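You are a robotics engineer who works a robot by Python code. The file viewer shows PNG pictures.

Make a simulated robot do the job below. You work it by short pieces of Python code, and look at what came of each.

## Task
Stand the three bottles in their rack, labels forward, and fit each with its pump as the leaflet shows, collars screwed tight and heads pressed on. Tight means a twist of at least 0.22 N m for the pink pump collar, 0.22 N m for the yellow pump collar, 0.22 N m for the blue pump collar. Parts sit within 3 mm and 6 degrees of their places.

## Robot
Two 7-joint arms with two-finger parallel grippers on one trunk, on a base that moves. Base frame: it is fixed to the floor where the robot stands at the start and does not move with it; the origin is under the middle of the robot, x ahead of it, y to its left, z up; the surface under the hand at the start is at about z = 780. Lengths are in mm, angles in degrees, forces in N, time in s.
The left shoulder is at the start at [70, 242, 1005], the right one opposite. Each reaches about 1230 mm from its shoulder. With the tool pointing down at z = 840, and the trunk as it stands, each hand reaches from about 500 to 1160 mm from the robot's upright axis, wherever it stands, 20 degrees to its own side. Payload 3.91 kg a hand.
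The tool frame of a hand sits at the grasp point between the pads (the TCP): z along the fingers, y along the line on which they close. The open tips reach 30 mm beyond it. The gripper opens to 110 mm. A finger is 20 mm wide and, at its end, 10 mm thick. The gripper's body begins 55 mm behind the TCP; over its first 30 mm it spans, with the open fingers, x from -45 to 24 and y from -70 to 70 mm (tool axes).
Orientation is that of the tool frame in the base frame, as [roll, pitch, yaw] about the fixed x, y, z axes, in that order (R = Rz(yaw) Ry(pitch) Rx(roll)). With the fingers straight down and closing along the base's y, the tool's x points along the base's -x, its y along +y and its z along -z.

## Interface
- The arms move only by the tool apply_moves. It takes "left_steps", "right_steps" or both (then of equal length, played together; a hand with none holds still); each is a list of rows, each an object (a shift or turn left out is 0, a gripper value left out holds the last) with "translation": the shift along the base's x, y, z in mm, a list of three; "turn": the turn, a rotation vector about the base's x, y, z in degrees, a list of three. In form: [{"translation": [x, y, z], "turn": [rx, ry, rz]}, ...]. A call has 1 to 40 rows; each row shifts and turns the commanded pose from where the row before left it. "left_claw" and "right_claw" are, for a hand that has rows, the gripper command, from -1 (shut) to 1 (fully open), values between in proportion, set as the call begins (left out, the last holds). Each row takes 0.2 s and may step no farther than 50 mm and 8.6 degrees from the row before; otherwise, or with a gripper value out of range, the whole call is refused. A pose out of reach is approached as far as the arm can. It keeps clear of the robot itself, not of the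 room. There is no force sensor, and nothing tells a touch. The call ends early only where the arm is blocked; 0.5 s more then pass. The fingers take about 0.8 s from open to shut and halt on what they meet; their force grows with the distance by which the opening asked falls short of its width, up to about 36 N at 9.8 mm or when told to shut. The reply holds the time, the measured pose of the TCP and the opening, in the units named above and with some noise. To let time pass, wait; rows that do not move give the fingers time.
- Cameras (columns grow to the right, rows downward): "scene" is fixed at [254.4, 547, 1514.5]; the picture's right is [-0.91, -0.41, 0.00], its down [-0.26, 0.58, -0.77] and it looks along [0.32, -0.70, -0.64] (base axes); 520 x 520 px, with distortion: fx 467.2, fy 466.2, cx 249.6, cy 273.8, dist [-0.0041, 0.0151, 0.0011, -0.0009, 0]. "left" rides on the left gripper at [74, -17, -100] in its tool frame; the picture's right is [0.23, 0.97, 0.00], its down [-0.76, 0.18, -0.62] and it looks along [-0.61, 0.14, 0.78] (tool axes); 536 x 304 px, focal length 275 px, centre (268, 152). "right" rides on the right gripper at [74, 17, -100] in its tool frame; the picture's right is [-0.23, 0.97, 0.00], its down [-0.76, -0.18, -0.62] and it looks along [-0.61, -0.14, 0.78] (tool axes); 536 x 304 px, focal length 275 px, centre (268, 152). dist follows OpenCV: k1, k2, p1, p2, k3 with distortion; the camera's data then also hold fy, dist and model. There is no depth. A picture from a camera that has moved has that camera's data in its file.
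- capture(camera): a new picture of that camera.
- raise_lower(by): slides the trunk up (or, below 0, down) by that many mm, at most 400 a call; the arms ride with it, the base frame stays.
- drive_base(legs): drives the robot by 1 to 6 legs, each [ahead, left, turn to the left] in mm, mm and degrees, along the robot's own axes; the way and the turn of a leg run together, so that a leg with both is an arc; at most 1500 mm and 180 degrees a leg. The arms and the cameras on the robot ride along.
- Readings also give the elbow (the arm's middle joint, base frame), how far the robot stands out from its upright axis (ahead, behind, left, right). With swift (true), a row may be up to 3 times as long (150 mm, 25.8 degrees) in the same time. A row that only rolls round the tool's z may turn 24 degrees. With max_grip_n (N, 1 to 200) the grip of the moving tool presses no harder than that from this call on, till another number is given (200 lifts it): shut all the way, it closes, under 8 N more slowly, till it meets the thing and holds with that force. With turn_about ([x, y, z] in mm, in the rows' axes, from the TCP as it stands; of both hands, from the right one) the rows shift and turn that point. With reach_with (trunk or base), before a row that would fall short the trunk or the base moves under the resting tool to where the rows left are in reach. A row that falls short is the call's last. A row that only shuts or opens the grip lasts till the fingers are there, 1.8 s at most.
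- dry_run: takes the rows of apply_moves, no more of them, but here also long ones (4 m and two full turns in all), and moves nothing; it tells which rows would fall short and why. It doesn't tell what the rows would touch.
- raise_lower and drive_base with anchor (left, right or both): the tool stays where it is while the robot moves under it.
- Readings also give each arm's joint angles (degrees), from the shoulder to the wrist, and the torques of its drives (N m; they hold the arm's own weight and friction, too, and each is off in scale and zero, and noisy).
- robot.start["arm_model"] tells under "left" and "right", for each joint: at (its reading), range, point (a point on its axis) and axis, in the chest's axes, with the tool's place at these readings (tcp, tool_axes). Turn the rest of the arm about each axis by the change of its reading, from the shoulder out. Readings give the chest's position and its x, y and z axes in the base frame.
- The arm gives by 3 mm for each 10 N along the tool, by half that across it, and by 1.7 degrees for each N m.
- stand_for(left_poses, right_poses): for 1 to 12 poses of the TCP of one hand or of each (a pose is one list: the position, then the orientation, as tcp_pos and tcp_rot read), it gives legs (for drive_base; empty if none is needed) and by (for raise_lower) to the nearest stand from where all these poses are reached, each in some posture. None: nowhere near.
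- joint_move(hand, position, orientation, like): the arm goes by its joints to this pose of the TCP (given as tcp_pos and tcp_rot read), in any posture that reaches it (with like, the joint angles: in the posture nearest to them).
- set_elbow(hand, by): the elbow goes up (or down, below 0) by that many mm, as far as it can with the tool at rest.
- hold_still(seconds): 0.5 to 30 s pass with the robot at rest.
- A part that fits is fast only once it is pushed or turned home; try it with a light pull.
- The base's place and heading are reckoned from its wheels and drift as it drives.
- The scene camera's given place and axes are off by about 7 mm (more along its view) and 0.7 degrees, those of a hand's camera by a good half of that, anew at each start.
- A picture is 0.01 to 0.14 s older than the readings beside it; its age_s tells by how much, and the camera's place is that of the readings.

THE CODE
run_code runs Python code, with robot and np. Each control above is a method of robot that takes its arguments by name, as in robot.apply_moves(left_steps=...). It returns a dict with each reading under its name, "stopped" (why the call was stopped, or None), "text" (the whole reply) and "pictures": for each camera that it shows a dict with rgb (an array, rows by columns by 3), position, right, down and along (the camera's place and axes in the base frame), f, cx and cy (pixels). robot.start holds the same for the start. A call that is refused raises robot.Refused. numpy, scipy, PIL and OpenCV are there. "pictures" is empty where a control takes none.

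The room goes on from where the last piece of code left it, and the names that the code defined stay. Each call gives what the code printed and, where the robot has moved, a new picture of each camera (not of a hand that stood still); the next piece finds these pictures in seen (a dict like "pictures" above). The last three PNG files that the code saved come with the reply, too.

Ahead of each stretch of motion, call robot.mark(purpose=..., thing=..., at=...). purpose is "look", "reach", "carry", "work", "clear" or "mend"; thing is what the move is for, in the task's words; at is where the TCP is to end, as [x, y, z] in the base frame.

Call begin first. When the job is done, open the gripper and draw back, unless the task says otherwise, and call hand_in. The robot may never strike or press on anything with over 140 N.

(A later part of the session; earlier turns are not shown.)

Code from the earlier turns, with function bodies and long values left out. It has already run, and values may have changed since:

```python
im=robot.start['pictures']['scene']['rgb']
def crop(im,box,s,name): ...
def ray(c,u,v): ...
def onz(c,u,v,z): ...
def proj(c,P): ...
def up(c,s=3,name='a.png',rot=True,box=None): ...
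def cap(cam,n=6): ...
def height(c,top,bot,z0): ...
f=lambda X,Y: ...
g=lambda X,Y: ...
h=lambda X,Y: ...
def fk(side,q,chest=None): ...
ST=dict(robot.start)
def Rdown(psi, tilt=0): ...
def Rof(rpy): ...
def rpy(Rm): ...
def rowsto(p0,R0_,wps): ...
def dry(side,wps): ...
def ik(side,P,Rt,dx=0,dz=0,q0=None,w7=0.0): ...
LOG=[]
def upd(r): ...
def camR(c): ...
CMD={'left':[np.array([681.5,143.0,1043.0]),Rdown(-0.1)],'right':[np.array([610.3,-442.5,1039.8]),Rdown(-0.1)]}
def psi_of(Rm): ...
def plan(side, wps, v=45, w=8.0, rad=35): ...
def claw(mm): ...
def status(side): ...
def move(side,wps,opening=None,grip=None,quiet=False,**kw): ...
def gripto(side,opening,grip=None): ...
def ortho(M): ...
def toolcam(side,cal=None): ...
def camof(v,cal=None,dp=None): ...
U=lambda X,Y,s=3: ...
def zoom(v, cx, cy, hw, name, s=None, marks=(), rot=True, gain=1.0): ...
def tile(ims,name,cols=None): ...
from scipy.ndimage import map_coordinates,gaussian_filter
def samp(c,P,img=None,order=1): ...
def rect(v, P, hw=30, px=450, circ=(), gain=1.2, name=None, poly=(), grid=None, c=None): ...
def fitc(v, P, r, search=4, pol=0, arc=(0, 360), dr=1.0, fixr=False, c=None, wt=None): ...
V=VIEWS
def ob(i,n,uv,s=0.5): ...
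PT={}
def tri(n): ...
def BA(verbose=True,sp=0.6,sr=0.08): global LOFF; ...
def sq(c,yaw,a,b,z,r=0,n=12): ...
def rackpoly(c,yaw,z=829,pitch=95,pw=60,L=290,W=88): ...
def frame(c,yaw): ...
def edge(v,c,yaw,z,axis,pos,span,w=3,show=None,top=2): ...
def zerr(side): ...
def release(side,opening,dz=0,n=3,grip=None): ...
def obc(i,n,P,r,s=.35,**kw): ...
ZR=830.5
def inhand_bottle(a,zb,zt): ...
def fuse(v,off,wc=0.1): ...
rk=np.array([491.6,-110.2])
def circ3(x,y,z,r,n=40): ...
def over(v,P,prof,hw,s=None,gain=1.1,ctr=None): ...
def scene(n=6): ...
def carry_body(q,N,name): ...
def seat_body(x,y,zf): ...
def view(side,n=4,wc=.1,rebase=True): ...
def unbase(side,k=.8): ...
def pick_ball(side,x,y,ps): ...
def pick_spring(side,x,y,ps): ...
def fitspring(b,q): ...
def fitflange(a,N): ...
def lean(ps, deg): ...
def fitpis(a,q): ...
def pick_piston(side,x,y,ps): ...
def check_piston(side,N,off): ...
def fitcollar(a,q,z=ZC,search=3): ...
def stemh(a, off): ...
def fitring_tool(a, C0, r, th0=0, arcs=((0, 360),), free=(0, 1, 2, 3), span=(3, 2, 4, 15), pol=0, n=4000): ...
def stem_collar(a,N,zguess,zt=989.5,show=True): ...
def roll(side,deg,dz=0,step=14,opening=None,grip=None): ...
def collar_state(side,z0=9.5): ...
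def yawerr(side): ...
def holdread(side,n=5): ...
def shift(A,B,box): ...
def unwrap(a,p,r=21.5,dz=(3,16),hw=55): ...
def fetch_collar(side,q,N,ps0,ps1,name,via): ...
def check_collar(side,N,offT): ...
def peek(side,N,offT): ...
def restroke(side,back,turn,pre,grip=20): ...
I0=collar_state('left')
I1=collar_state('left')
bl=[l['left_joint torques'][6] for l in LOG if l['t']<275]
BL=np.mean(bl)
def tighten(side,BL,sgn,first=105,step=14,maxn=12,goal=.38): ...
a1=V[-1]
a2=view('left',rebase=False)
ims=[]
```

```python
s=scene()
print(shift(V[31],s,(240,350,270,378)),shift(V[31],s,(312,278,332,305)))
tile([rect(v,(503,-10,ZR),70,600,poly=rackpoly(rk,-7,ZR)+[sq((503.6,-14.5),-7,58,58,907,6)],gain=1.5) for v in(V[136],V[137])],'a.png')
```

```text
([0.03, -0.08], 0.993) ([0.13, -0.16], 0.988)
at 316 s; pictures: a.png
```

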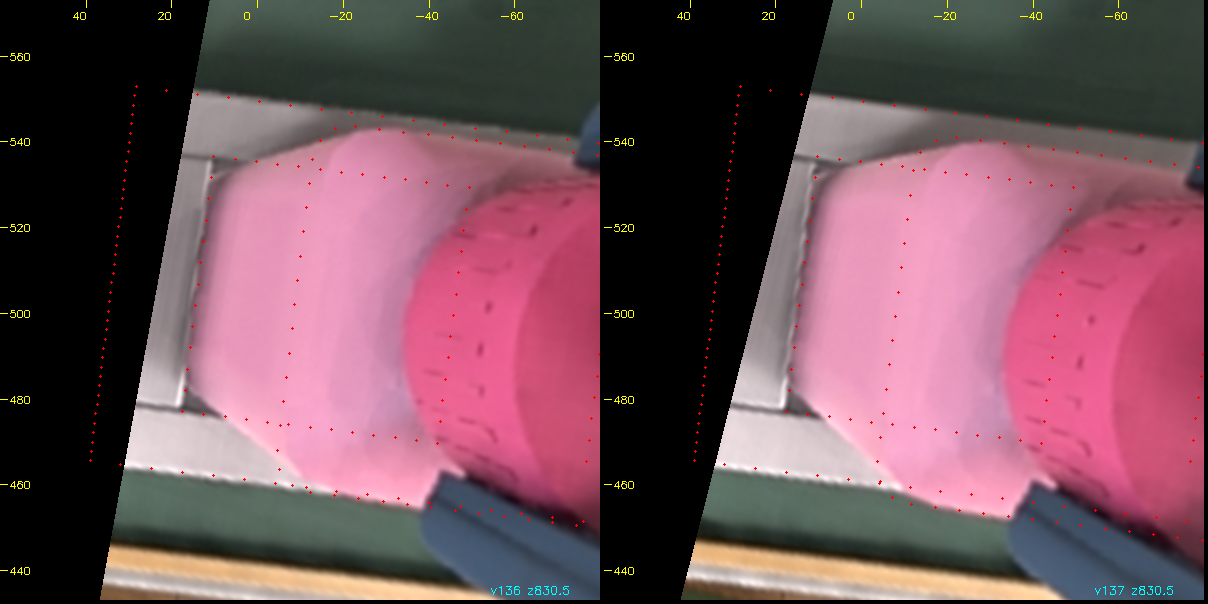

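```python
robot.mark(purpose='clear',thing='pink pump collar',at=[504,-14,1045])
r=release('left',60,0,n=3)
q=PT['yelC'];unbase('left');p=CMD['left'][0].copy()
robot.mark(purpose='reach',thing='yellow pump collar',at=[q[0],q[1],822])
r=move('left',[((p[0],p[1],1045),-115,35),((640,70,1035),-65),((q[0]-3,q[1]-2,915),-25),((q[0],q[1],868),-20,25)],opening=62,rad=22)
N=np.array([491.6,-109.0])
offT,I1=fetch_collar('left',q,N,-20,68,'yellow pump collar',(625,-30,1055))
c,c2,C,I2=check_collar('left',N,offT);tile([I1,I2],'a.png')
```

```text
left t 317.1 cmd [503.5 -13.6 964. ] -118 err [-0.6 -0.1 -0.1] [-0.09, -0.18, -0.1] open 59.9 q [103.8, 30.4, -87.7, 114.3, 104.0, -93.1, -33.4] tq [49.42, 0.49, 10.55, -3.39, 0.39, 0.08, -0.45]
left t 321.4 cmd [715.9 109.7 868. ] -20 err [-0.1  1.6 -0.7] [0.15, -0.16, -0.3] open 62.5 q [101.7, 33.6, -100.3, 91.5, 99.0, -85.8, 36.6] tq [58.02, -0.27, 11.69, -2.83, 0.41, 0.03, -0.5]
view 139 left at [715.7 111.1 867.7] fused-cmd [-0.2  1.4 -0.3] [0.12, -0.05, -0.2] cum [-0.2  1.4 -0.3]
collar hole (array([716.8, 110.4, 812.6]), 6.89, 8.3) rim (array([716.4, 110.5, 812.6]), 21.37, 5.3)
left t 322.6 cmd [716.7 111.  822. ] -20 err [-0.1 -1.8 -0.9] [0.19, -0.07, -0.3] open 62.5 q [98.9, 33.5, -101.3, 91.8, 96.7, -83.1, 37.0] tq [58.66, 0.21, 11.36, -2.32, 0.33, 0.13, -0.5]
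left t 324.0 cmd [716.7 111.  822. ] -20 err [ 0.3 -2.1 -0.9] [0.28, -0.1, -0.1] open 43.4 q [98.8, 33.4, -101.3, 91.6, 96.7, -83.3, 37.2] tq [58.34, 0.47, 11.1, -2.26, 0.22, 0.07, -0.41]
view 140 left at [716.5 109.5 822. ] fused-cmd [-0.1 -1.5 -0. ] [0.22, 0.03, -0.02] cum [-0.4 -0.1 -0.4]
collar hole (array([718.5, 109.4, 812.6]), 7.05, 6.7) rim (array([718.2, 109.4, 812.6]), 21.39, 3.8)
in tool [-1.8  0.6  9.4]
left t 327.5 cmd [ 491.5 -110.9 1027.9] 68 err [0.6 0.7 0.2] [0.15, 0.37, 0.1] open 43.4 q [121.3, 19.1, -100.4, 106.6, 118.4, -82.6, 151.1] tq [48.47, 3.63, 9.85, -6.35, 0.35, 0.11, -0.48]
view 141 left at [ 491.9 -110.4 1028.1] fused-cmd [0.4 0.5 0.2] [0.11, 0.32, 0.03] cum [0.4 0.5 0.1]
flange inner (array([ 491.5, -108.1,  953.3]), 12.2, 8.3) lower edge (array([ 491.8, -108.5,  941.3]), 17.0, 3.3)
collar [ 492.  -108.5 1018.7]
at 328 s; pictures: scene, left, a.png
```

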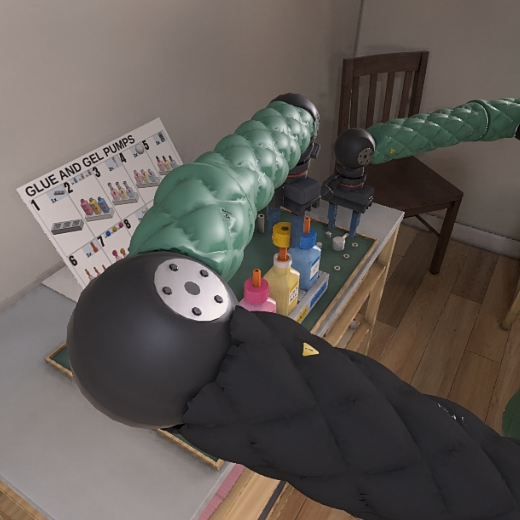

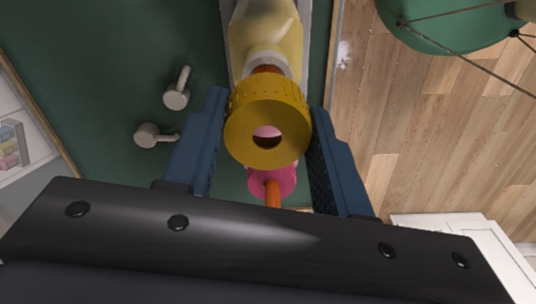

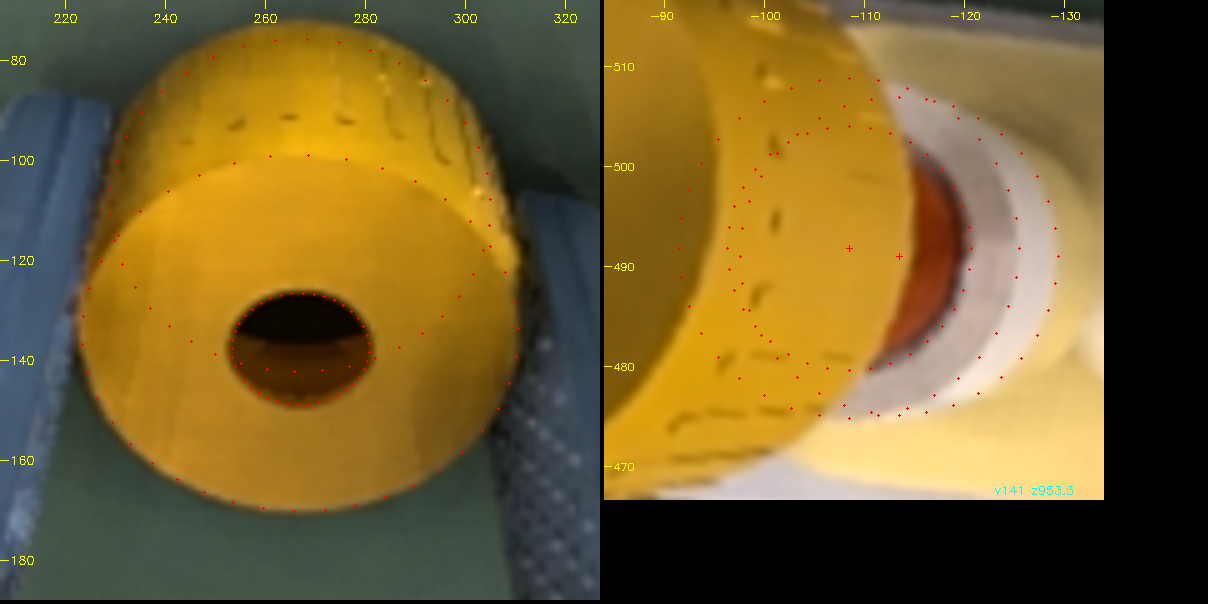

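```python
import inspect
robot.mark(purpose='carry',thing='yellow pump collar',at=[491.6,-110.2,992])
P=CMD['left'][0].copy()
move('left',[(np.array([P[0]-.3,P[1]+.2,1004]),68,8)])
fl,C=peek('left',(491.7,-108.4),offT)
```

```text
left t 328.8 cmd [ 491.6 -110.2 1004. ] 68 err [-0.   0.4  0.7] [0.15, 0.37, -0.0] open 43.4 q [119.9, 19.1, -101.2, 107.7, 116.7, -81.2, 151.9] tq [48.21, 2.6, 9.61, -6.24, 0.19, 0.18, -0.39]
view 142 left at [ 491.4 -110.2 1004.2] fused-cmd [-0.2 -0.   0.2] [0.08, 0.3, 0.0] cum [0.2 0.5 0.3]
flange (array([ 491.8, -108. ,  941.3]), 17.0, 3.2) collar [ 491.5 -108.3  994.8]
at 329 s; pictures: scene, left, a.png
```

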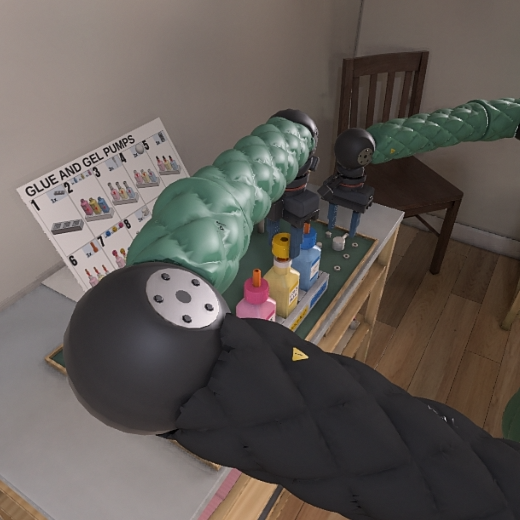

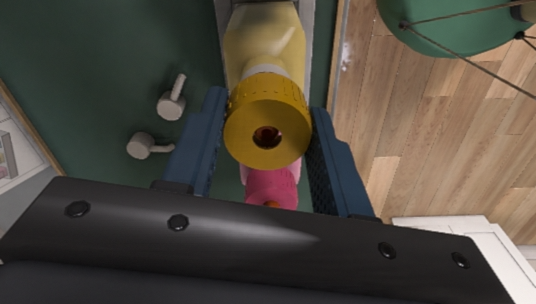

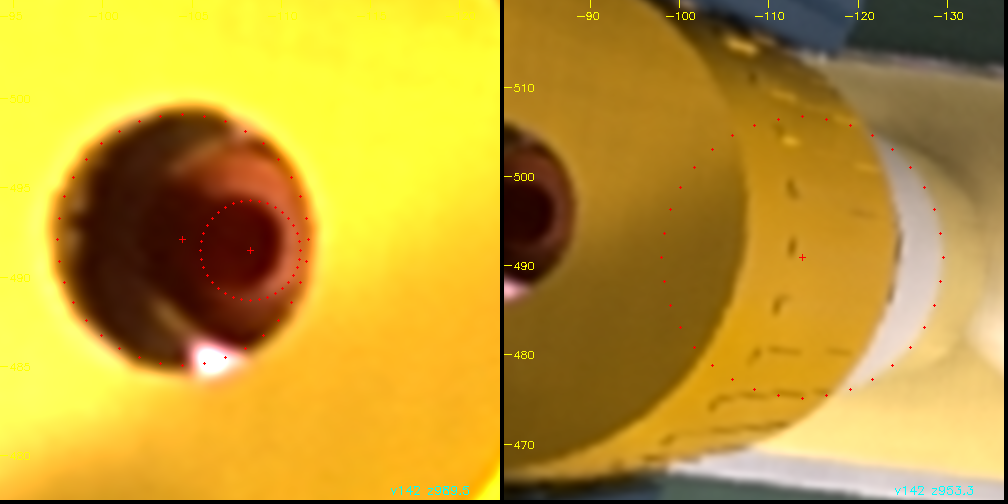

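```python
P=CMD['left'][0].copy()
move('left',[(np.array([P[0]+.35,P[1]+.6,1001]),68,4),(np.array([P[0]+.35,P[1]+.6,992]),68,4)])
print('zerr',zerr('left'))
a=view('left',rebase=False)
zoom(a,267,130,75,'a.png',s=5,gain=1.6)
```

```text
left t 330.7 cmd [ 491.8 -109.6  992. ] 68 err [-0.1  0.8 -1.3] [0.15, 0.37, -0.0] open 43.4 q [119.2, 19.2, -101.7, 108.3, 115.7, -80.5, 152.2] tq [49.88, 2.94, 9.81, -5.67, 0.38, 0.06, -0.39]
zerr -1.2999999999999545
view 143 left at [ 491.5 -108.9  991. ] fused-cmd [-0.2  0.7 -1. ] [0.11, 0.31, -0.01] cum [-0.1  1.2 -0.7]
at 331 s; pictures: scene, left, a.png
```

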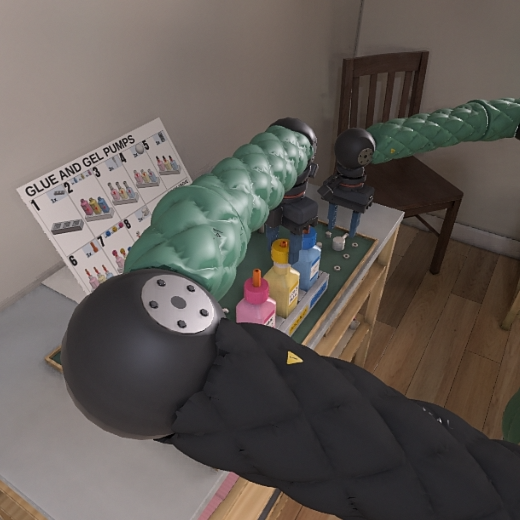

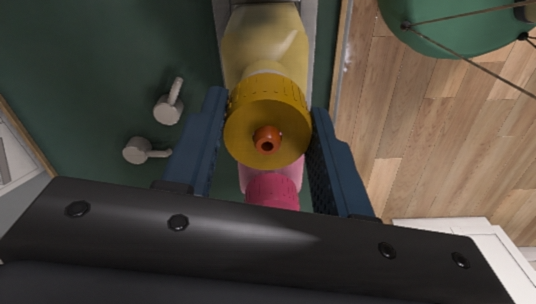

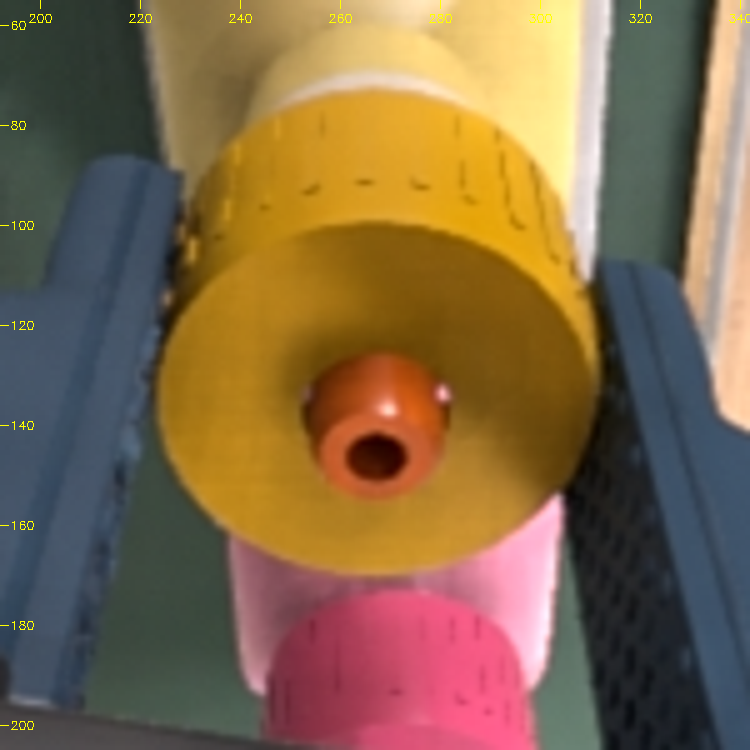

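```python
release('left',52,0,n=2)
P=CMD['left'][0].copy()
move('left',[(np.array([P[0],P[1]-.4,974]),68,10)])
im=collar_state('left');im.save('a.png')
```

```text
left t 331.7 cmd [ 491.8 -109.6  992. ] 68 err [-0.1  0.9 -0.7] [0.24, 0.33, 0.0] open 52.2 q [119.2, 19.1, -101.7, 108.4, 115.8, -80.6, 152.3] tq [49.1, 3.27, 9.86, -5.91, 0.3, 0.11, -0.45]
left t 332.6 cmd [ 491.8 -110.   974. ] 68 err [-1.3  0.2 -0.3] [0.28, 0.43, 0.0] open 52.2 q [118.1, 19.0, -102.3, 108.9, 114.5, -79.6, 152.8] tq [50.18, 2.94, 9.9, -5.24, 0.21, 0.17, -0.42]
view 144 left at [ 490.7 -109.8  973.8] fused-cmd [-1.1  0.2 -0.2] [0.2, 0.37, 0.01] cum [-0.9  0.7  0.1]
collar in tool [-2.1 -0.5  6.8  2.2] top z 966.9 xy [ 491.9 -108. ] stem above collar 23.5 tip z 990.5
Traceback (most recent call last):
  File "code109", line 4, in <module>
    im=collar_state('left');im.save('a.png')
                            ^^^^^^^
AttributeError: 'numpy.ndarray' object has no attribute 'save'. Did you mean: 'ravel'?
at 333 s; pictures: scene, left
```

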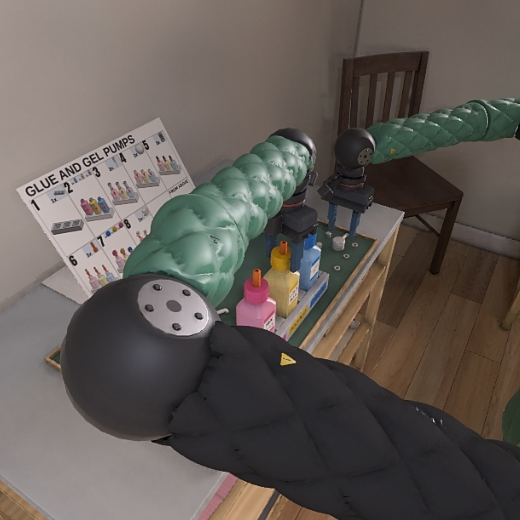

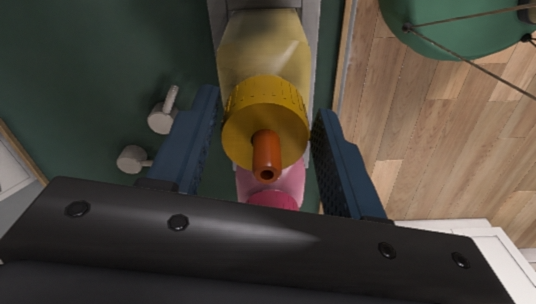

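```python
tile([im],'a.png')
a=view('left',rebase=False)
for k in range(1):
    p,sv,m=fitring_tool(a,[-1,0,8.5],21.1,0,arcs=((-60,60),(120,240)),span=(2.5,2,4,6),n=3000);print(p,sv)
    p,sv,m=fitring_tool(a,[-1,0,8.5],21.1,0,arcs=((0,360),),span=(2.5,2,4,6),n=3000);print(p,sv)
    p2,sv,m2=fitring_tool(a,[-1,0,8.5],21.1,0,arcs=((0,360),),free=(0,1,2),span=(2.5,2,4,6),n=3000);print(p2,sv)
zoom(a,267,130,65,'b.png',s=6,marks=[m2],gain=1.8)
print(a['cmd'])
```

```text
view 145 left at [ 490.7 -109.8  973.8] fused-cmd [-1.1  0.2 -0.2] [0.2, 0.37, 0.01] cum [-0.9  0.7  0.1]
[-1.3 -0.8  5.8  3.5] 5.83
[-3.2 -0.2  8.4  0.5] 6.24
[-3.4 -0.2  8.7  0. ] 6.22
(array([ 490.7, -109.8,  973.8]), array([[-0.4, -0.9, -0. ],
       [-0.9,  0.4,  0. ],
       [-0. ,  0. , -1. ]]))
at 333 s; pictures: a.png, b.png
```

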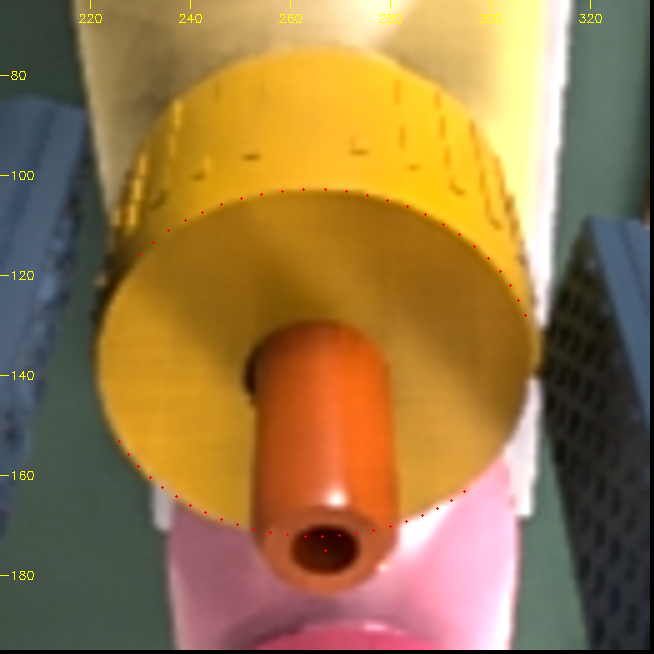

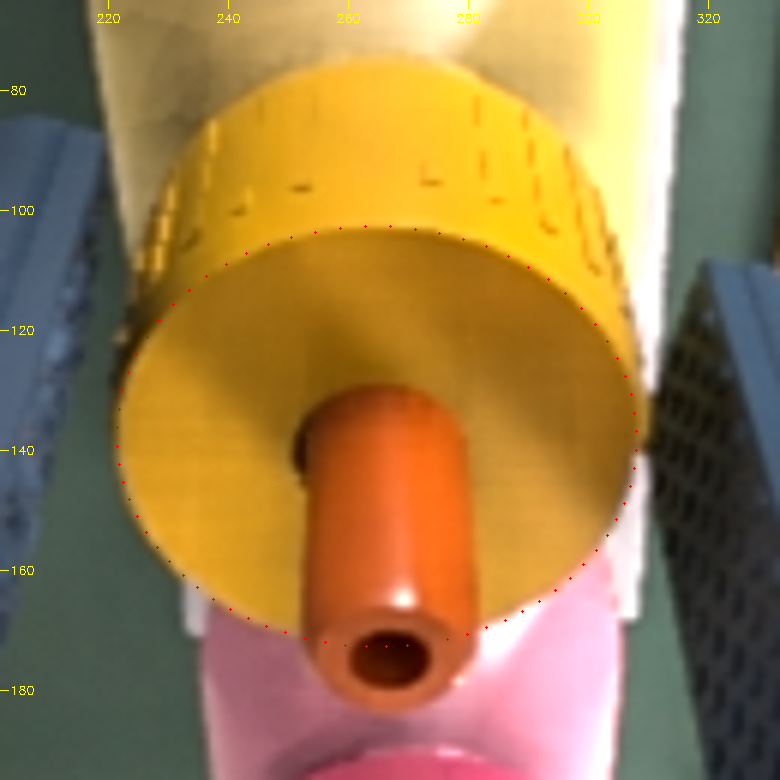

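```python
robot.mark(purpose='work',thing='yellow pump collar',at=[492,-108.5,970])
P=CMD['left'][0].copy()
move('left',[(np.array([P[0]+.9,P[1]+1.5,974]),68,4)])
gripto('left',0,grip=20)
roll('left',-320,dz=-3.3,step=16)
print('zerr',zerr('left'),'yaw',yawerr('left'))
a=view('left',rebase=False)
p2,sv,m2=fitring_tool(a,[-1,0,8.5],21.1,0,arcs=((0,360),),span=(3,2,4,6),n=3000);print(p2,sv, a['cmd'][0]+a['cmd'][1]@p2[:3])
zoom(a,267,130,65,'b.png',s=5,marks=[m2],gain=1.8)
```

```text
left t 333.2 cmd [ 492.7 -108.5  974. ] 68 err [-1.1  1.   0.4] [0.15, 0.37, -0.0] open 52.2 q [118.2, 19.2, -102.3, 109.0, 114.5, -79.6, 152.7] tq [48.94, 2.47, 9.85, -5.47, 0.33, 0.05, -0.43]
left t 334.5 cmd [ 492.7 -108.5  974. ] 68 err [-1.6  0.6  0. ] [0.13, 0.06, -0.1] open 43.4 q [118.2, 19.2, -102.3, 109.2, 114.2, -79.5, 152.9] tq [49.0, 3.33, 9.24, -5.41, 0.19, -0.09, -0.45]
left t 339.3 cmd [ 492.7 -108.5  970.7] -252 err [ 0.  -0.6 -0.1] [-0.12, 0.38, -0.2] open 43.4 q [95.0, 19.1, -77.2, 109.0, 99.3, -101.7, -160.7] tq [52.09, 1.88, 10.16, -2.81, -0.48, -0.09, -0.22]
zerr -0.10000000000002274 yaw -0.19999918768589525
view 146 left at [ 492.5 -108.9  971.1] fused-cmd [-0.2 -0.4  0.4] [-0.12, 0.31, -0.18] cum [-0.   0.1  0.7]
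[-0.3  0.6  7.8  0.3] 5.47 [ 491.8 -108.8  963.3]
at 339 s; pictures: scene, left, b.png
```

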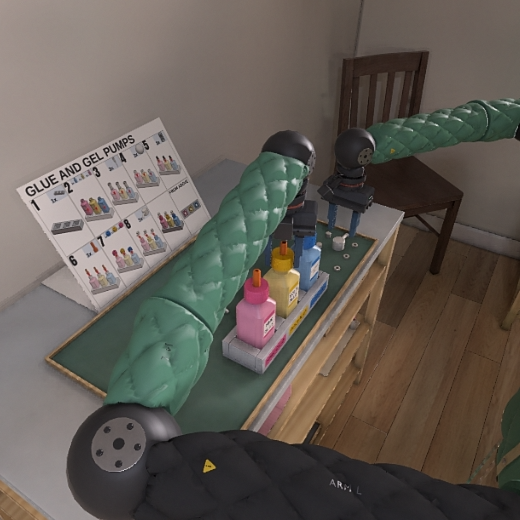

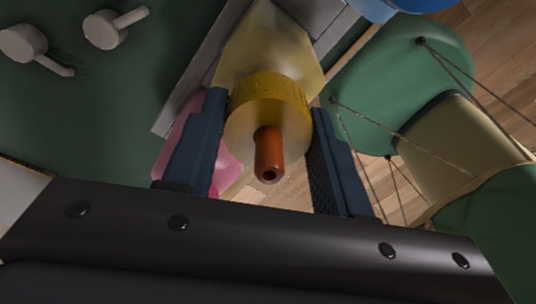

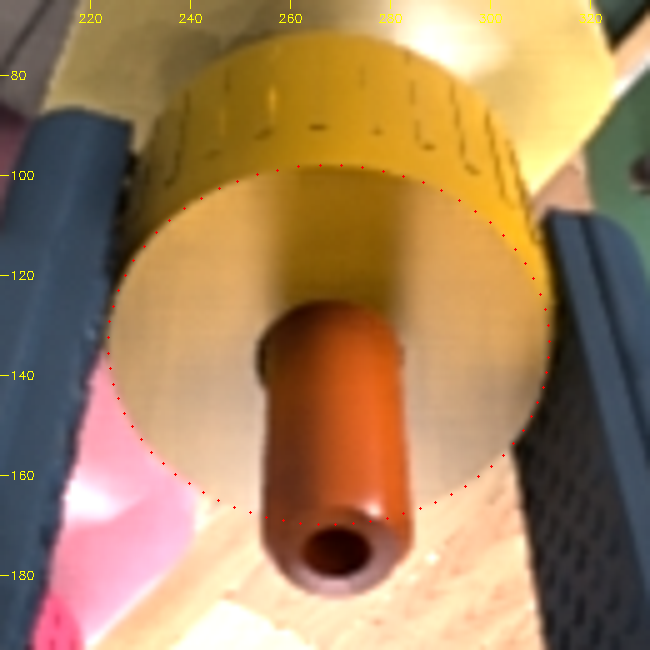

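```python
restroke('left',320,320,2.7)
print('zerr',zerr('left'),'yaw',yawerr('left'))
a=view('left',rebase=False)
p2,sv,m2=fitring_tool(a,[-1,0,8.5],21.1,0,arcs=((0,360),),span=(3,2,4,6),n=3000);print(p2,sv, a['cmd'][0]+a['cmd'][1]@p2[:3])
zoom(a,267,130,65,'b.png',s=5,marks=[m2],gain=1.8)
```

```text
left t 340.1 cmd [ 492.7 -108.5  970.7] -252 err [-1.2  1.2  0.5] [0.13, -0.06, -0.4] open 53.4 q [95.2, 19.2, -77.3, 109.2, 99.0, -101.8, -160.7] tq [53.36, 1.68, 10.65, -2.17, 0.22, 0.04, -0.42]
left t 343.9 cmd [ 492.7 -108.5  970.7] 68 err [-0.1  0.4 -0.4] [0.19, 0.46, 0.1] open 53.4 q [117.5, 19.2, -102.1, 109.0, 113.9, -79.8, 153.0] tq [50.04, 3.6, 10.26, -5.34, 0.36, 0.06, -0.45]
left t 344.9 cmd [ 492.7 -108.5  970.7] 68 err [-0.4  0.5 -0.7] [0.21, 0.24, 0.0] open 42.2 q [117.5, 19.3, -102.0, 109.1, 113.7, -79.7, 153.0] tq [49.18, 1.97, 9.5, -4.93, 0.41, 0.16, -0.46]
left t 349.9 cmd [ 492.7 -108.5  968. ] -252 err [-0.3  1.6  1.3] [-0.28, 0.22, -0.1] open 41.8 q [95.1, 19.4, -77.6, 109.2, 99.2, -101.2, -160.7] tq [52.17, 2.23, 10.37, -2.18, 0.34, -0.09, -0.42]
zerr 1.2999999999999545 yaw -0.10052326877406854
view 147 left at [ 491.9 -107.7  968.9] fused-cmd [-0.8  0.8  0.9] [-0.2, 0.22, -0.07] cum [-0.6  1.3  1.2]
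[0.9 0.4 6.1 1.5] 5.42 [ 491.7 -108.7  962.8]
at 350 s; pictures: scene, left, b.png
```

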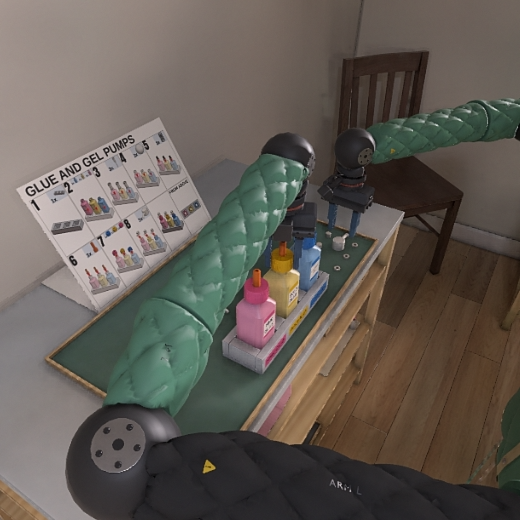

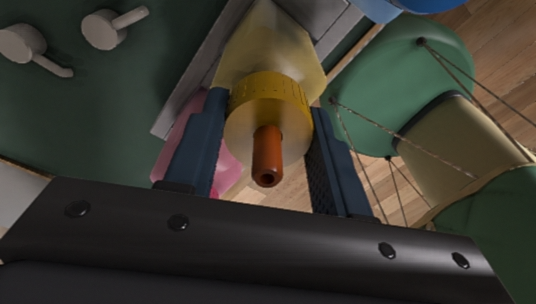

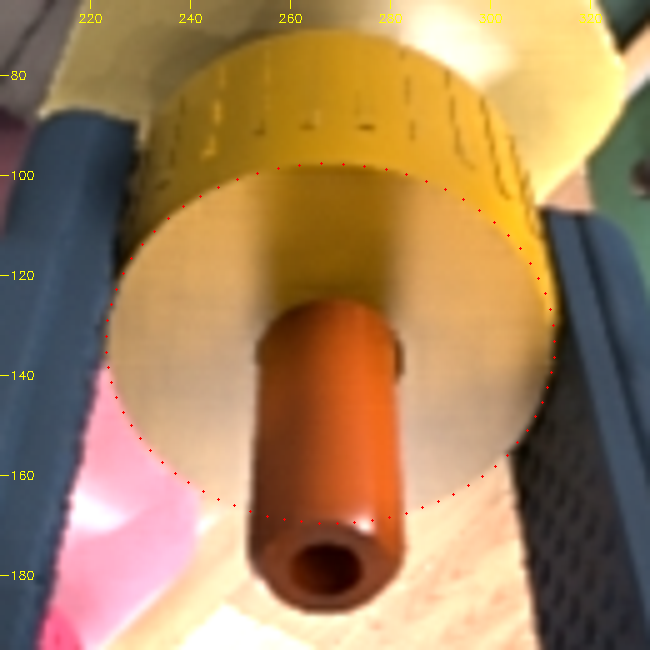

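```python
im=collar_state('left',z0=7.5)
def stemlen(a,z0=8):
    p,sv,m=fitring_tool(a,[-.5,0.5,z0],21.1,0,arcs=((0,360),),free=(0,1,2),span=(3,2,4,6),n=2500)
    cc=camof(a);Rm=a['cmd'][1];P=a['cmd'][0];C=P+Rm@p[:3];best=(0,)
    for zt in np.arange(C[2]+18,C[2]+38,2.):
        t=fitc(a,(C[0],C[1],zt),2.75,pol=1,search=1.6,fixr=True)
        if t[2]>best[0]: best=(t[2],t[0])
    uv=proj(cc,best[1])[0];o,d=ray(cc,*uv);k=((C-o)[:2]@d[:2])/(d[:2]@d[:2]);zt=(o+k*d)[2]
    print(a['id'],'tool',p[:3],'C',C,'uv',uv,'stem above',round(zt-C[2],1),'tip',round(zt,1))
for i in [145,146,147]: stemlen(V[i])
tile([im],'a.png')
```

```text
view 148 left at [ 491.9 -107.7  968.9] fused-cmd [-0.8  0.8  0.9] [-0.2, 0.22, -0.07] cum [-0.6  1.3  1.2]
collar in tool [0.7 0.2 6.3 1.5] top z 962.6 xy [ 491.9 -108.5] stem above collar 28.0 tip z 990.6
145 tool [-3.4 -0.2  8.7] C [ 492.1 -106.7  965.1] uv [267.  175.1] stem above 24.0 tip 989.0
146 tool [-0.4  0.6  7.9] C [ 491.8 -108.7  963.2] uv [269.4 175.7] stem above 26.4 tip 989.6
147 tool [0.2 0.5 7.1] C [ 491.4 -108.1  961.8] uv [267.3 179. ] stem above 28.2 tip 990.0
at 350 s; pictures: a.png
```

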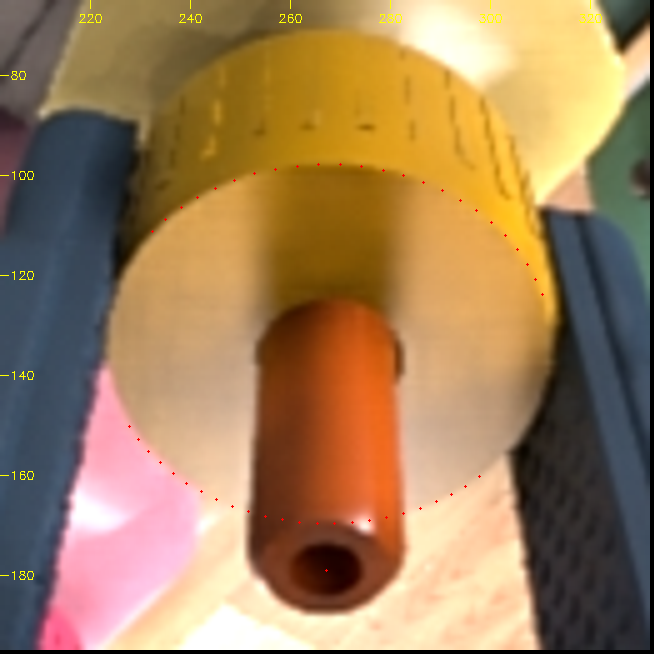

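```python
restroke('left',320,320,2.4)
print('zerr',zerr('left'),'yaw',yawerr('left'))
a=view('left',rebase=False)
stemlen(a,7)
zoom(a,267,130,65,'b.png',s=5,gain=1.8)
```

```text
left t 350.6 cmd [ 492.7 -108.5  968. ] -252 err [-0.6  0.3 -1.8] [0.03, -0.1, -0.1] open 53.1 q [95.2, 19.3, -77.8, 109.4, 98.9, -101.3, -160.5] tq [53.44, 1.45, 10.8, -1.94, 0.21, 0.03, -0.4]
left t 354.4 cmd [ 492.7 -108.5  968. ] 68 err [ 0.2 -0.2 -0.3] [0.13, 0.06, 0.0] open 53.1 q [117.0, 19.3, -101.9, 109.2, 113.3, -79.8, 153.4] tq [50.46, 2.17, 9.83, -5.1, 0.22, 0.2, -0.46]
left t 355.9 cmd [ 492.7 -108.5  968. ] 68 err [-0.8  0.1  1.7] [-0.15, 0.17, 0.2] open 42.6 q [117.0, 19.3, -101.7, 109.2, 113.3, -79.7, 153.5] tq [48.65, 2.74, 9.63, -5.29, 0.07, 0.09, -0.41]
left t 360.6 cmd [ 492.7 -108.5  965.6] -252 err [ 0.3  0.4 -0.5] [0.07, 0.44, 0.1] open 42.6 q [95.0, 19.2, -77.5, 109.1, 99.1, -101.5, -160.5] tq [51.78, 1.66, 10.38, -2.67, 0.03, -0.01, -0.42]
zerr -0.5 yaw 0.10069762400616657
view 149 left at [ 492.3 -108.8  965.3] fused-cmd [-0.4 -0.3 -0.3] [-0.0, 0.35, 0.07] cum [-0.2  0.2  0. ]
149 tool [-1.4  0.5  7.8] C [ 491.3 -107.7  957.5] uv [266.9 188. ] stem above 32.2 tip 989.7
at 361 s; pictures: scene, b.png
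```

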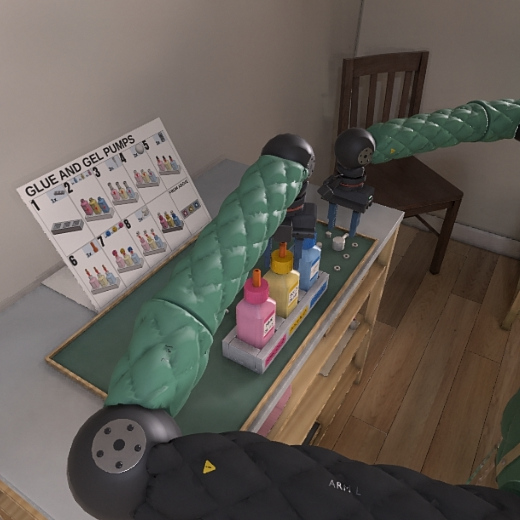

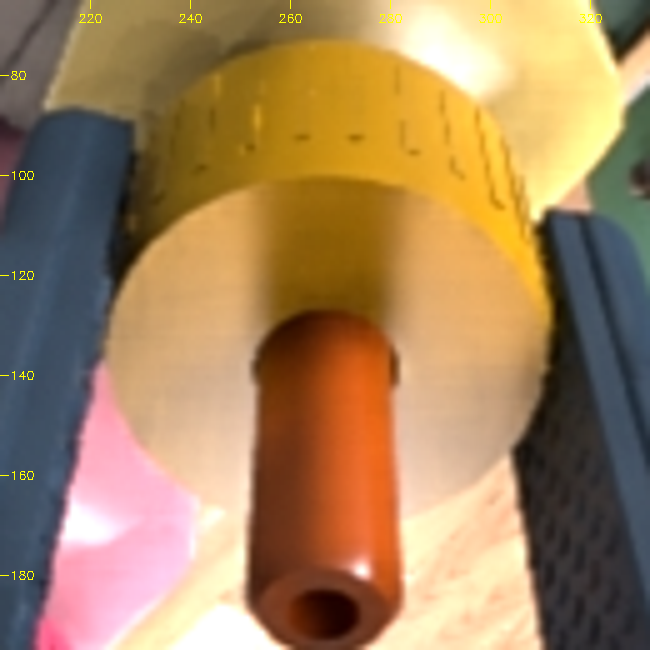

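```python
release('left',53,0,n=2)
roll('left',270,step=21)
gripto('left',0,grip=32)
tq=tighten('left',BL,-1,first=100)
holdread('left',2)
a=view('left',rebase=False);stemlen(a,7)
```

```text
left t 361.4 cmd [ 492.7 -108.5  965.6] -252 err [ 0.1  0.2 -0.4] [0.19, 0.06, 0.2] open 53.1 q [95.1, 19.1, -77.6, 109.1, 98.9, -101.6, -160.4] tq [53.44, 1.31, 10.9, -2.37, 0.29, 0.06, -0.39]
left t 364.9 cmd [ 492.7 -108.5  965.6] 18 err [-1.   0.8 -0.2] [0.25, 0.19, 0.1] open 53.1 q [112.0, 20.1, -96.4, 109.3, 109.7, -84.6, 105.3] tq [51.36, 2.7, 10.18, -4.43, 0.39, 0.09, -0.5]
left t 365.8 cmd [ 492.7 -108.5  965.6] 18 err [0.7 0.1 1.3] [0.29, 0.09, 0.1] open 42.8 q [112.1, 20.0, -96.4, 109.3, 109.7, -84.7, 105.4] tq [50.42, 2.31, 9.79, -4.19, 0.67, 0.17, -0.38]
left t 368.4 cmd [ 492.7 -108.5  964.3] -82 err [-1.  -0.2 -0. ] [-0.26, -0.34, 0.0] open 42.8 q [103.7, 20.5, -87.5, 109.6, 103.7, -92.0, 7.8] tq [49.63, 2.23, 8.63, -3.16, 0.63, -0.44, -0.49]
   twist 0.05 lag 0.0
left t 369.3 cmd [ 492.7 -108.5  964.3] -96 err [-1.3 -0.7 -0.2] [-0.13, -0.29, 0.1] open 42.8 q [103.2, 20.3, -86.8, 109.6, 103.4, -92.8, -5.8] tq [49.3, 2.85, 9.27, -2.94, 0.8, -0.26, -0.45]
   twist 0.01 lag 0.1
left t 370.4 cmd [ 492.7 -108.5  964.3] -110 err [-1.1 -0.2 -0.2] [-0.23, -0.34, 0.4] open 42.7 q [101.9, 20.4, -85.4, 109.6, 102.7, -93.8, -19.4] tq [49.48, 2.38, 8.34, -3.2, 0.39, -0.54, -0.62]
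   twist 0.18 lag 0.4
left t 371.2 cmd [ 492.7 -108.5  964.3] -116 err [-0.8 -0.3 -0.2] [-0.49, -0.1, 0.4] open 42.7 q [101.4, 20.3, -84.9, 109.5, 102.5, -94.3, -25.1] tq [49.99, 2.69, 9.28, -3.02, 0.14, -0.34, -0.62]
   twist 0.18 lag 0.4
left t 371.9 cmd [ 492.7 -108.5  964.3] -122 err [-0.6 -0.6 -0.2] [-0.28, -0.07, 0.7] open 42.7 q [101.2, 20.3, -84.9, 109.5, 102.4, -94.3, -31.0] tq [49.71, 2.34, 9.32, -2.69, 0.09, -0.56, -0.7]
   twist 0.26 lag 0.7
left t 372.5 cmd [ 492.7 -108.5  964.3] -128 err [-0.7 -0.5 -0.2] [-0.34, -0.12, 1.0] open 42.7 q [100.7, 20.3, -84.4, 109.5, 102.1, -94.7, -36.6] tq [49.6, 3.11, 9.13, -2.63, 0.21, -0.49, -0.63]
   twist 0.19 lag 1.0
left t 373.2 cmd [ 492.7 -108.5  964.3] -134 err [-0.9 -0.3 -0.3] [-0.5, 0.06, 0.9] open 42.8 q [100.2, 20.3, -83.9, 109.6, 101.8, -95.1, -42.5] tq [48.86, 2.49, 8.82, -2.77, 0.35, -0.59, -0.84]
   twist 0.4 lag 0.9
t 373.8 tq [-0.84, -0.79] -0.815 yaw [0.7, 0.6] 0.65
view 150 left at [ 492.4 -109.1  964.8] fused-cmd [-0.3 -0.6  0.5] [-0.29, 0.04, 0.45] cum [-0.1 -0.1  0.8]
150 tool [-0.7  0.6  8.4] C [ 492.3 -110.1  956.4] uv [266.7 186.1] stem above 32.3 tip 988.7
at 374 s; pictures: scene, left
```

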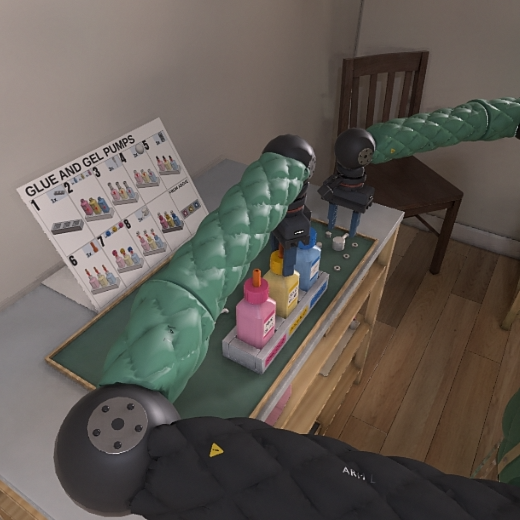

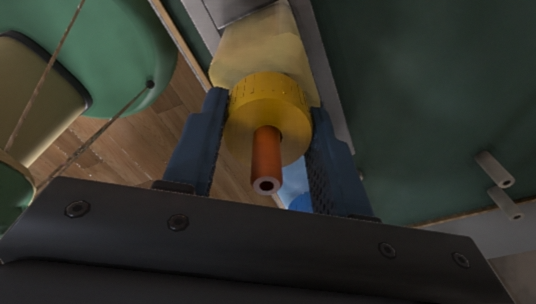

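```python
ims=[]
for i in [142,144,147,149]:
    ims.append(rect(V[i],(690,21,812),50,400,gain=1.7))
    ims.append(rect(V[i],(622,-33,812),50,400,gain=1.7))
tile(ims,'a.png',4)
```

```text
at 374 s; pictures: a.png
```

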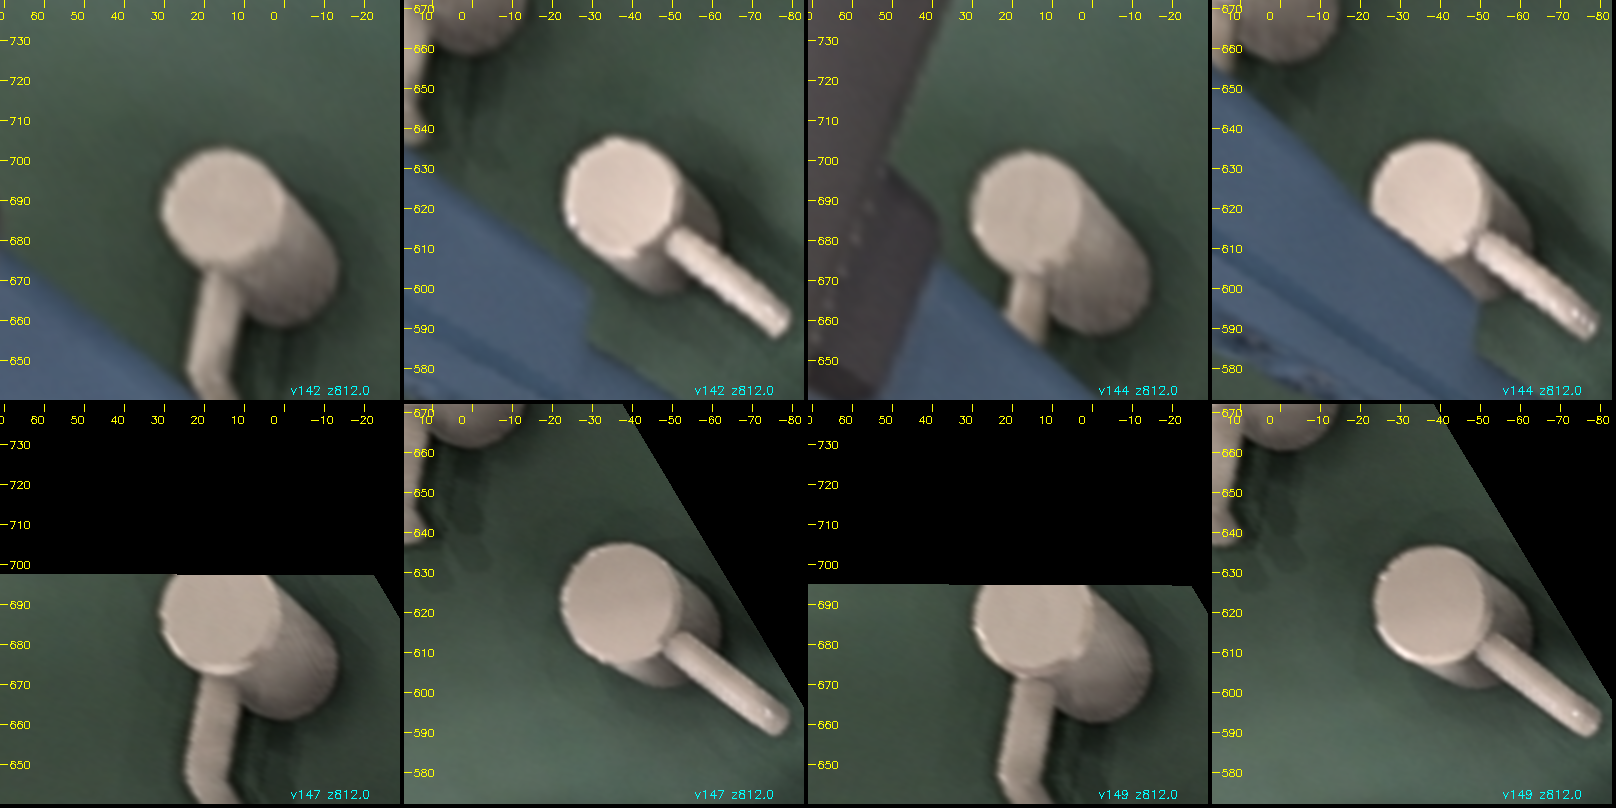

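```python
H1=np.array([688,15.5,812]);H2=np.array([622.5,-37.5,812])
print(dry('left',[(np.array([492.7,-108.5,1035]),Rdown(-134)),(np.array([622.5,-37.5,960]),Rdown(-122)),(np.array([622.5,-37.5,821]),Rdown(-122))]))
robot.mark(purpose='clear',thing='yellow pump collar',at=[492.7,-108.5,1035])
release('left',56,0,n=2)
move('left',[(np.array([492.7,-108.5,1032]),-134,30)])
a=view('left',rebase=False)
robot.mark(purpose='reach',thing='pump head for the yellow bottle',at=[622.5,-37.5,821])
unbase('left')
move('left',[(np.array([600,-55,1036]),-124,40),(np.array([624,-36.5,960]),-122,40),(np.array([622.5,-37.5,866]),-122,30)],opening=46)
b=view('left')
tile([rect(b,H2,50,500,gain=1.6),rect(a,(492,-109,989),40,500,gain=1.6)],'a.png')
```

```text
left every row is in reach
None
left t 374.8 cmd [ 492.7 -108.5  964.3] -134 err [ 0.9  0.2 -1.4] [0.07, 0.21, -0.0] open 55.8 q [100.1, 20.1, -84.0, 109.4, 102.0, -95.6, -43.4] tq [52.78, 1.58, 10.7, -3.31, 0.36, 0.0, -0.47]
left t 376.2 cmd [ 492.7 -108.5 1032. ] -134 err [ 0.3  1.7 -0.5] [0.14, 0.29, 0.1] open 55.8 q [104.3, 19.6, -80.9, 106.5, 106.8, -99.0, -44.5] tq [51.88, 2.1, 10.66, -3.39, 0.38, 0.11, -0.45]
view 151 left at [ 493.4 -107.4 1031.3] fused-cmd [ 0.7  1.1 -0.7] [0.08, 0.23, 0.09] cum [ 0.8  1.6 -0.4]
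left t 378.5 cmd [622.5 -37.5 866. ] -122 err [-1.  -0.2  0.9] [-0.05, -0.08, 0.1] open 46.2 q [94.0, 25.2, -89.2, 99.7, 93.4, -91.5, -47.2] tq [56.36, 1.58, 11.46, -1.58, 0.19, 0.11, -0.42]
view 152 left at [621.1 -38.3 866.8] fused-cmd [-1.4 -0.8  0.8] [-0.05, -0.07, 0.06] cum [-1.4 -0.7  0.9]
at 378 s; pictures: scene, left, a.png
```

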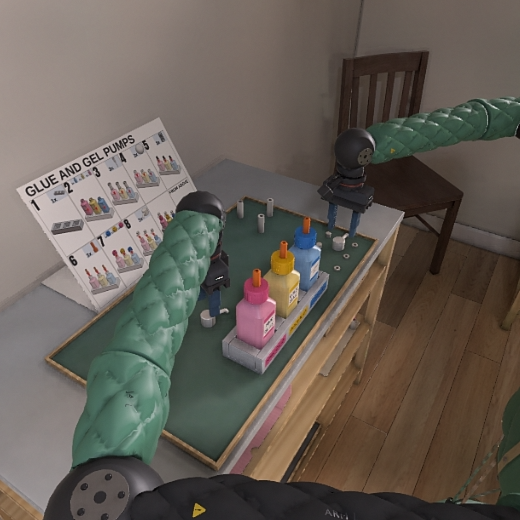

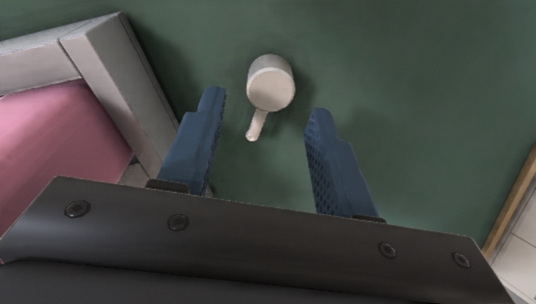

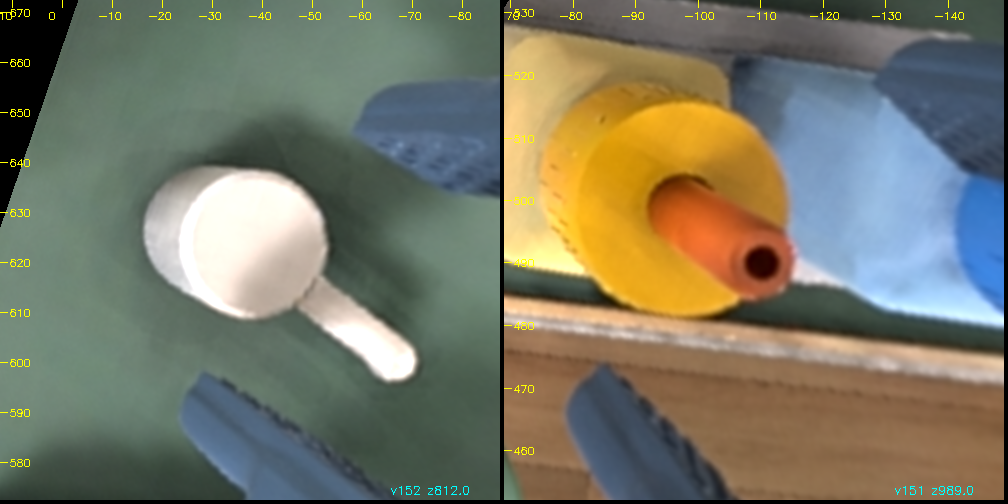

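```python
def fithead(v,H,search=4,r=14.6):
    ps=np.degrees(np.arctan2(*(np.array(H[:2])-camof(v)['position'][:2])[::-1]))
    return fitc(v,H,r,search=search,pol=-1,arc=(ps-110,ps+110),dr=1.0)
for i in [152,147,149,142]:
    print(i,fithead(V[i],H2))
def spoutdir(v,H,az0,zs=806.5,rs=(19,34),hw=4.6,rng=12):
    # direction of the spout's straight part from its two edges
    c=camof(v);img=gaussian_filter(np.asarray(c['rgb'],float),(.4,.4,0));best=(-1e9,)
    t=np.linspace(rs[0],rs[1],25)
    for az in np.arange(az0-rng,az0+rng,.5):
        e=np.array([np.cos(np.radians(az)),np.sin(np.radians(az)),0]);n=np.array([-e[1],e[0],0])
        for off in np.arange(-3,3.1,.25):
            for w in (hw-.5,hw,hw+.5):
                C=np.array([H[0],H[1],zs])+e*np.mean(rs)+off*n+(t-np.mean(rs))[:,None]*e
                s=0
                for sg in(1,-1):
                    s+=(samp(c,C+sg*(w-.4)*n,img)-samp(c,C+sg*(w+.4)*n,img)).sum(-1).mean()
                if s>best[0]: best=(s,az,off,w)
    return np.round(best,2)
for i in [152,147,149,142]:
    h=fithead(V[i],H2)[0];print(i,spoutdir(V[i],h,-128))
s=scene()
zoom(s,215,318,25,'a.png',s=12)
zoom(s,338,242,25,'b.png',s=12)
zoom(b,268,100,60,'c.png',s=6,gain=1.3)
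```

```text
152 (array([623.8, -37.6, 812. ]), 14.83, 8.7)
147 (array([622. , -37.6, 812. ]), 15.12, 9.9)
149 (array([621.6, -38.5, 812. ]), 15.04, 10.2)
142 (array([622.4, -37.7, 812. ]), 14.78, 9.8)
152 [ 256.9 -127.5    0.2    4.1]
147 [ 208.9 -127.5    0.     4.1]
149 [ 207.3 -127.5    0.     4.1]
142 [ 166.5 -127.     0.2    4.1]
at 378 s; pictures: a.png, b.png, c.png
```

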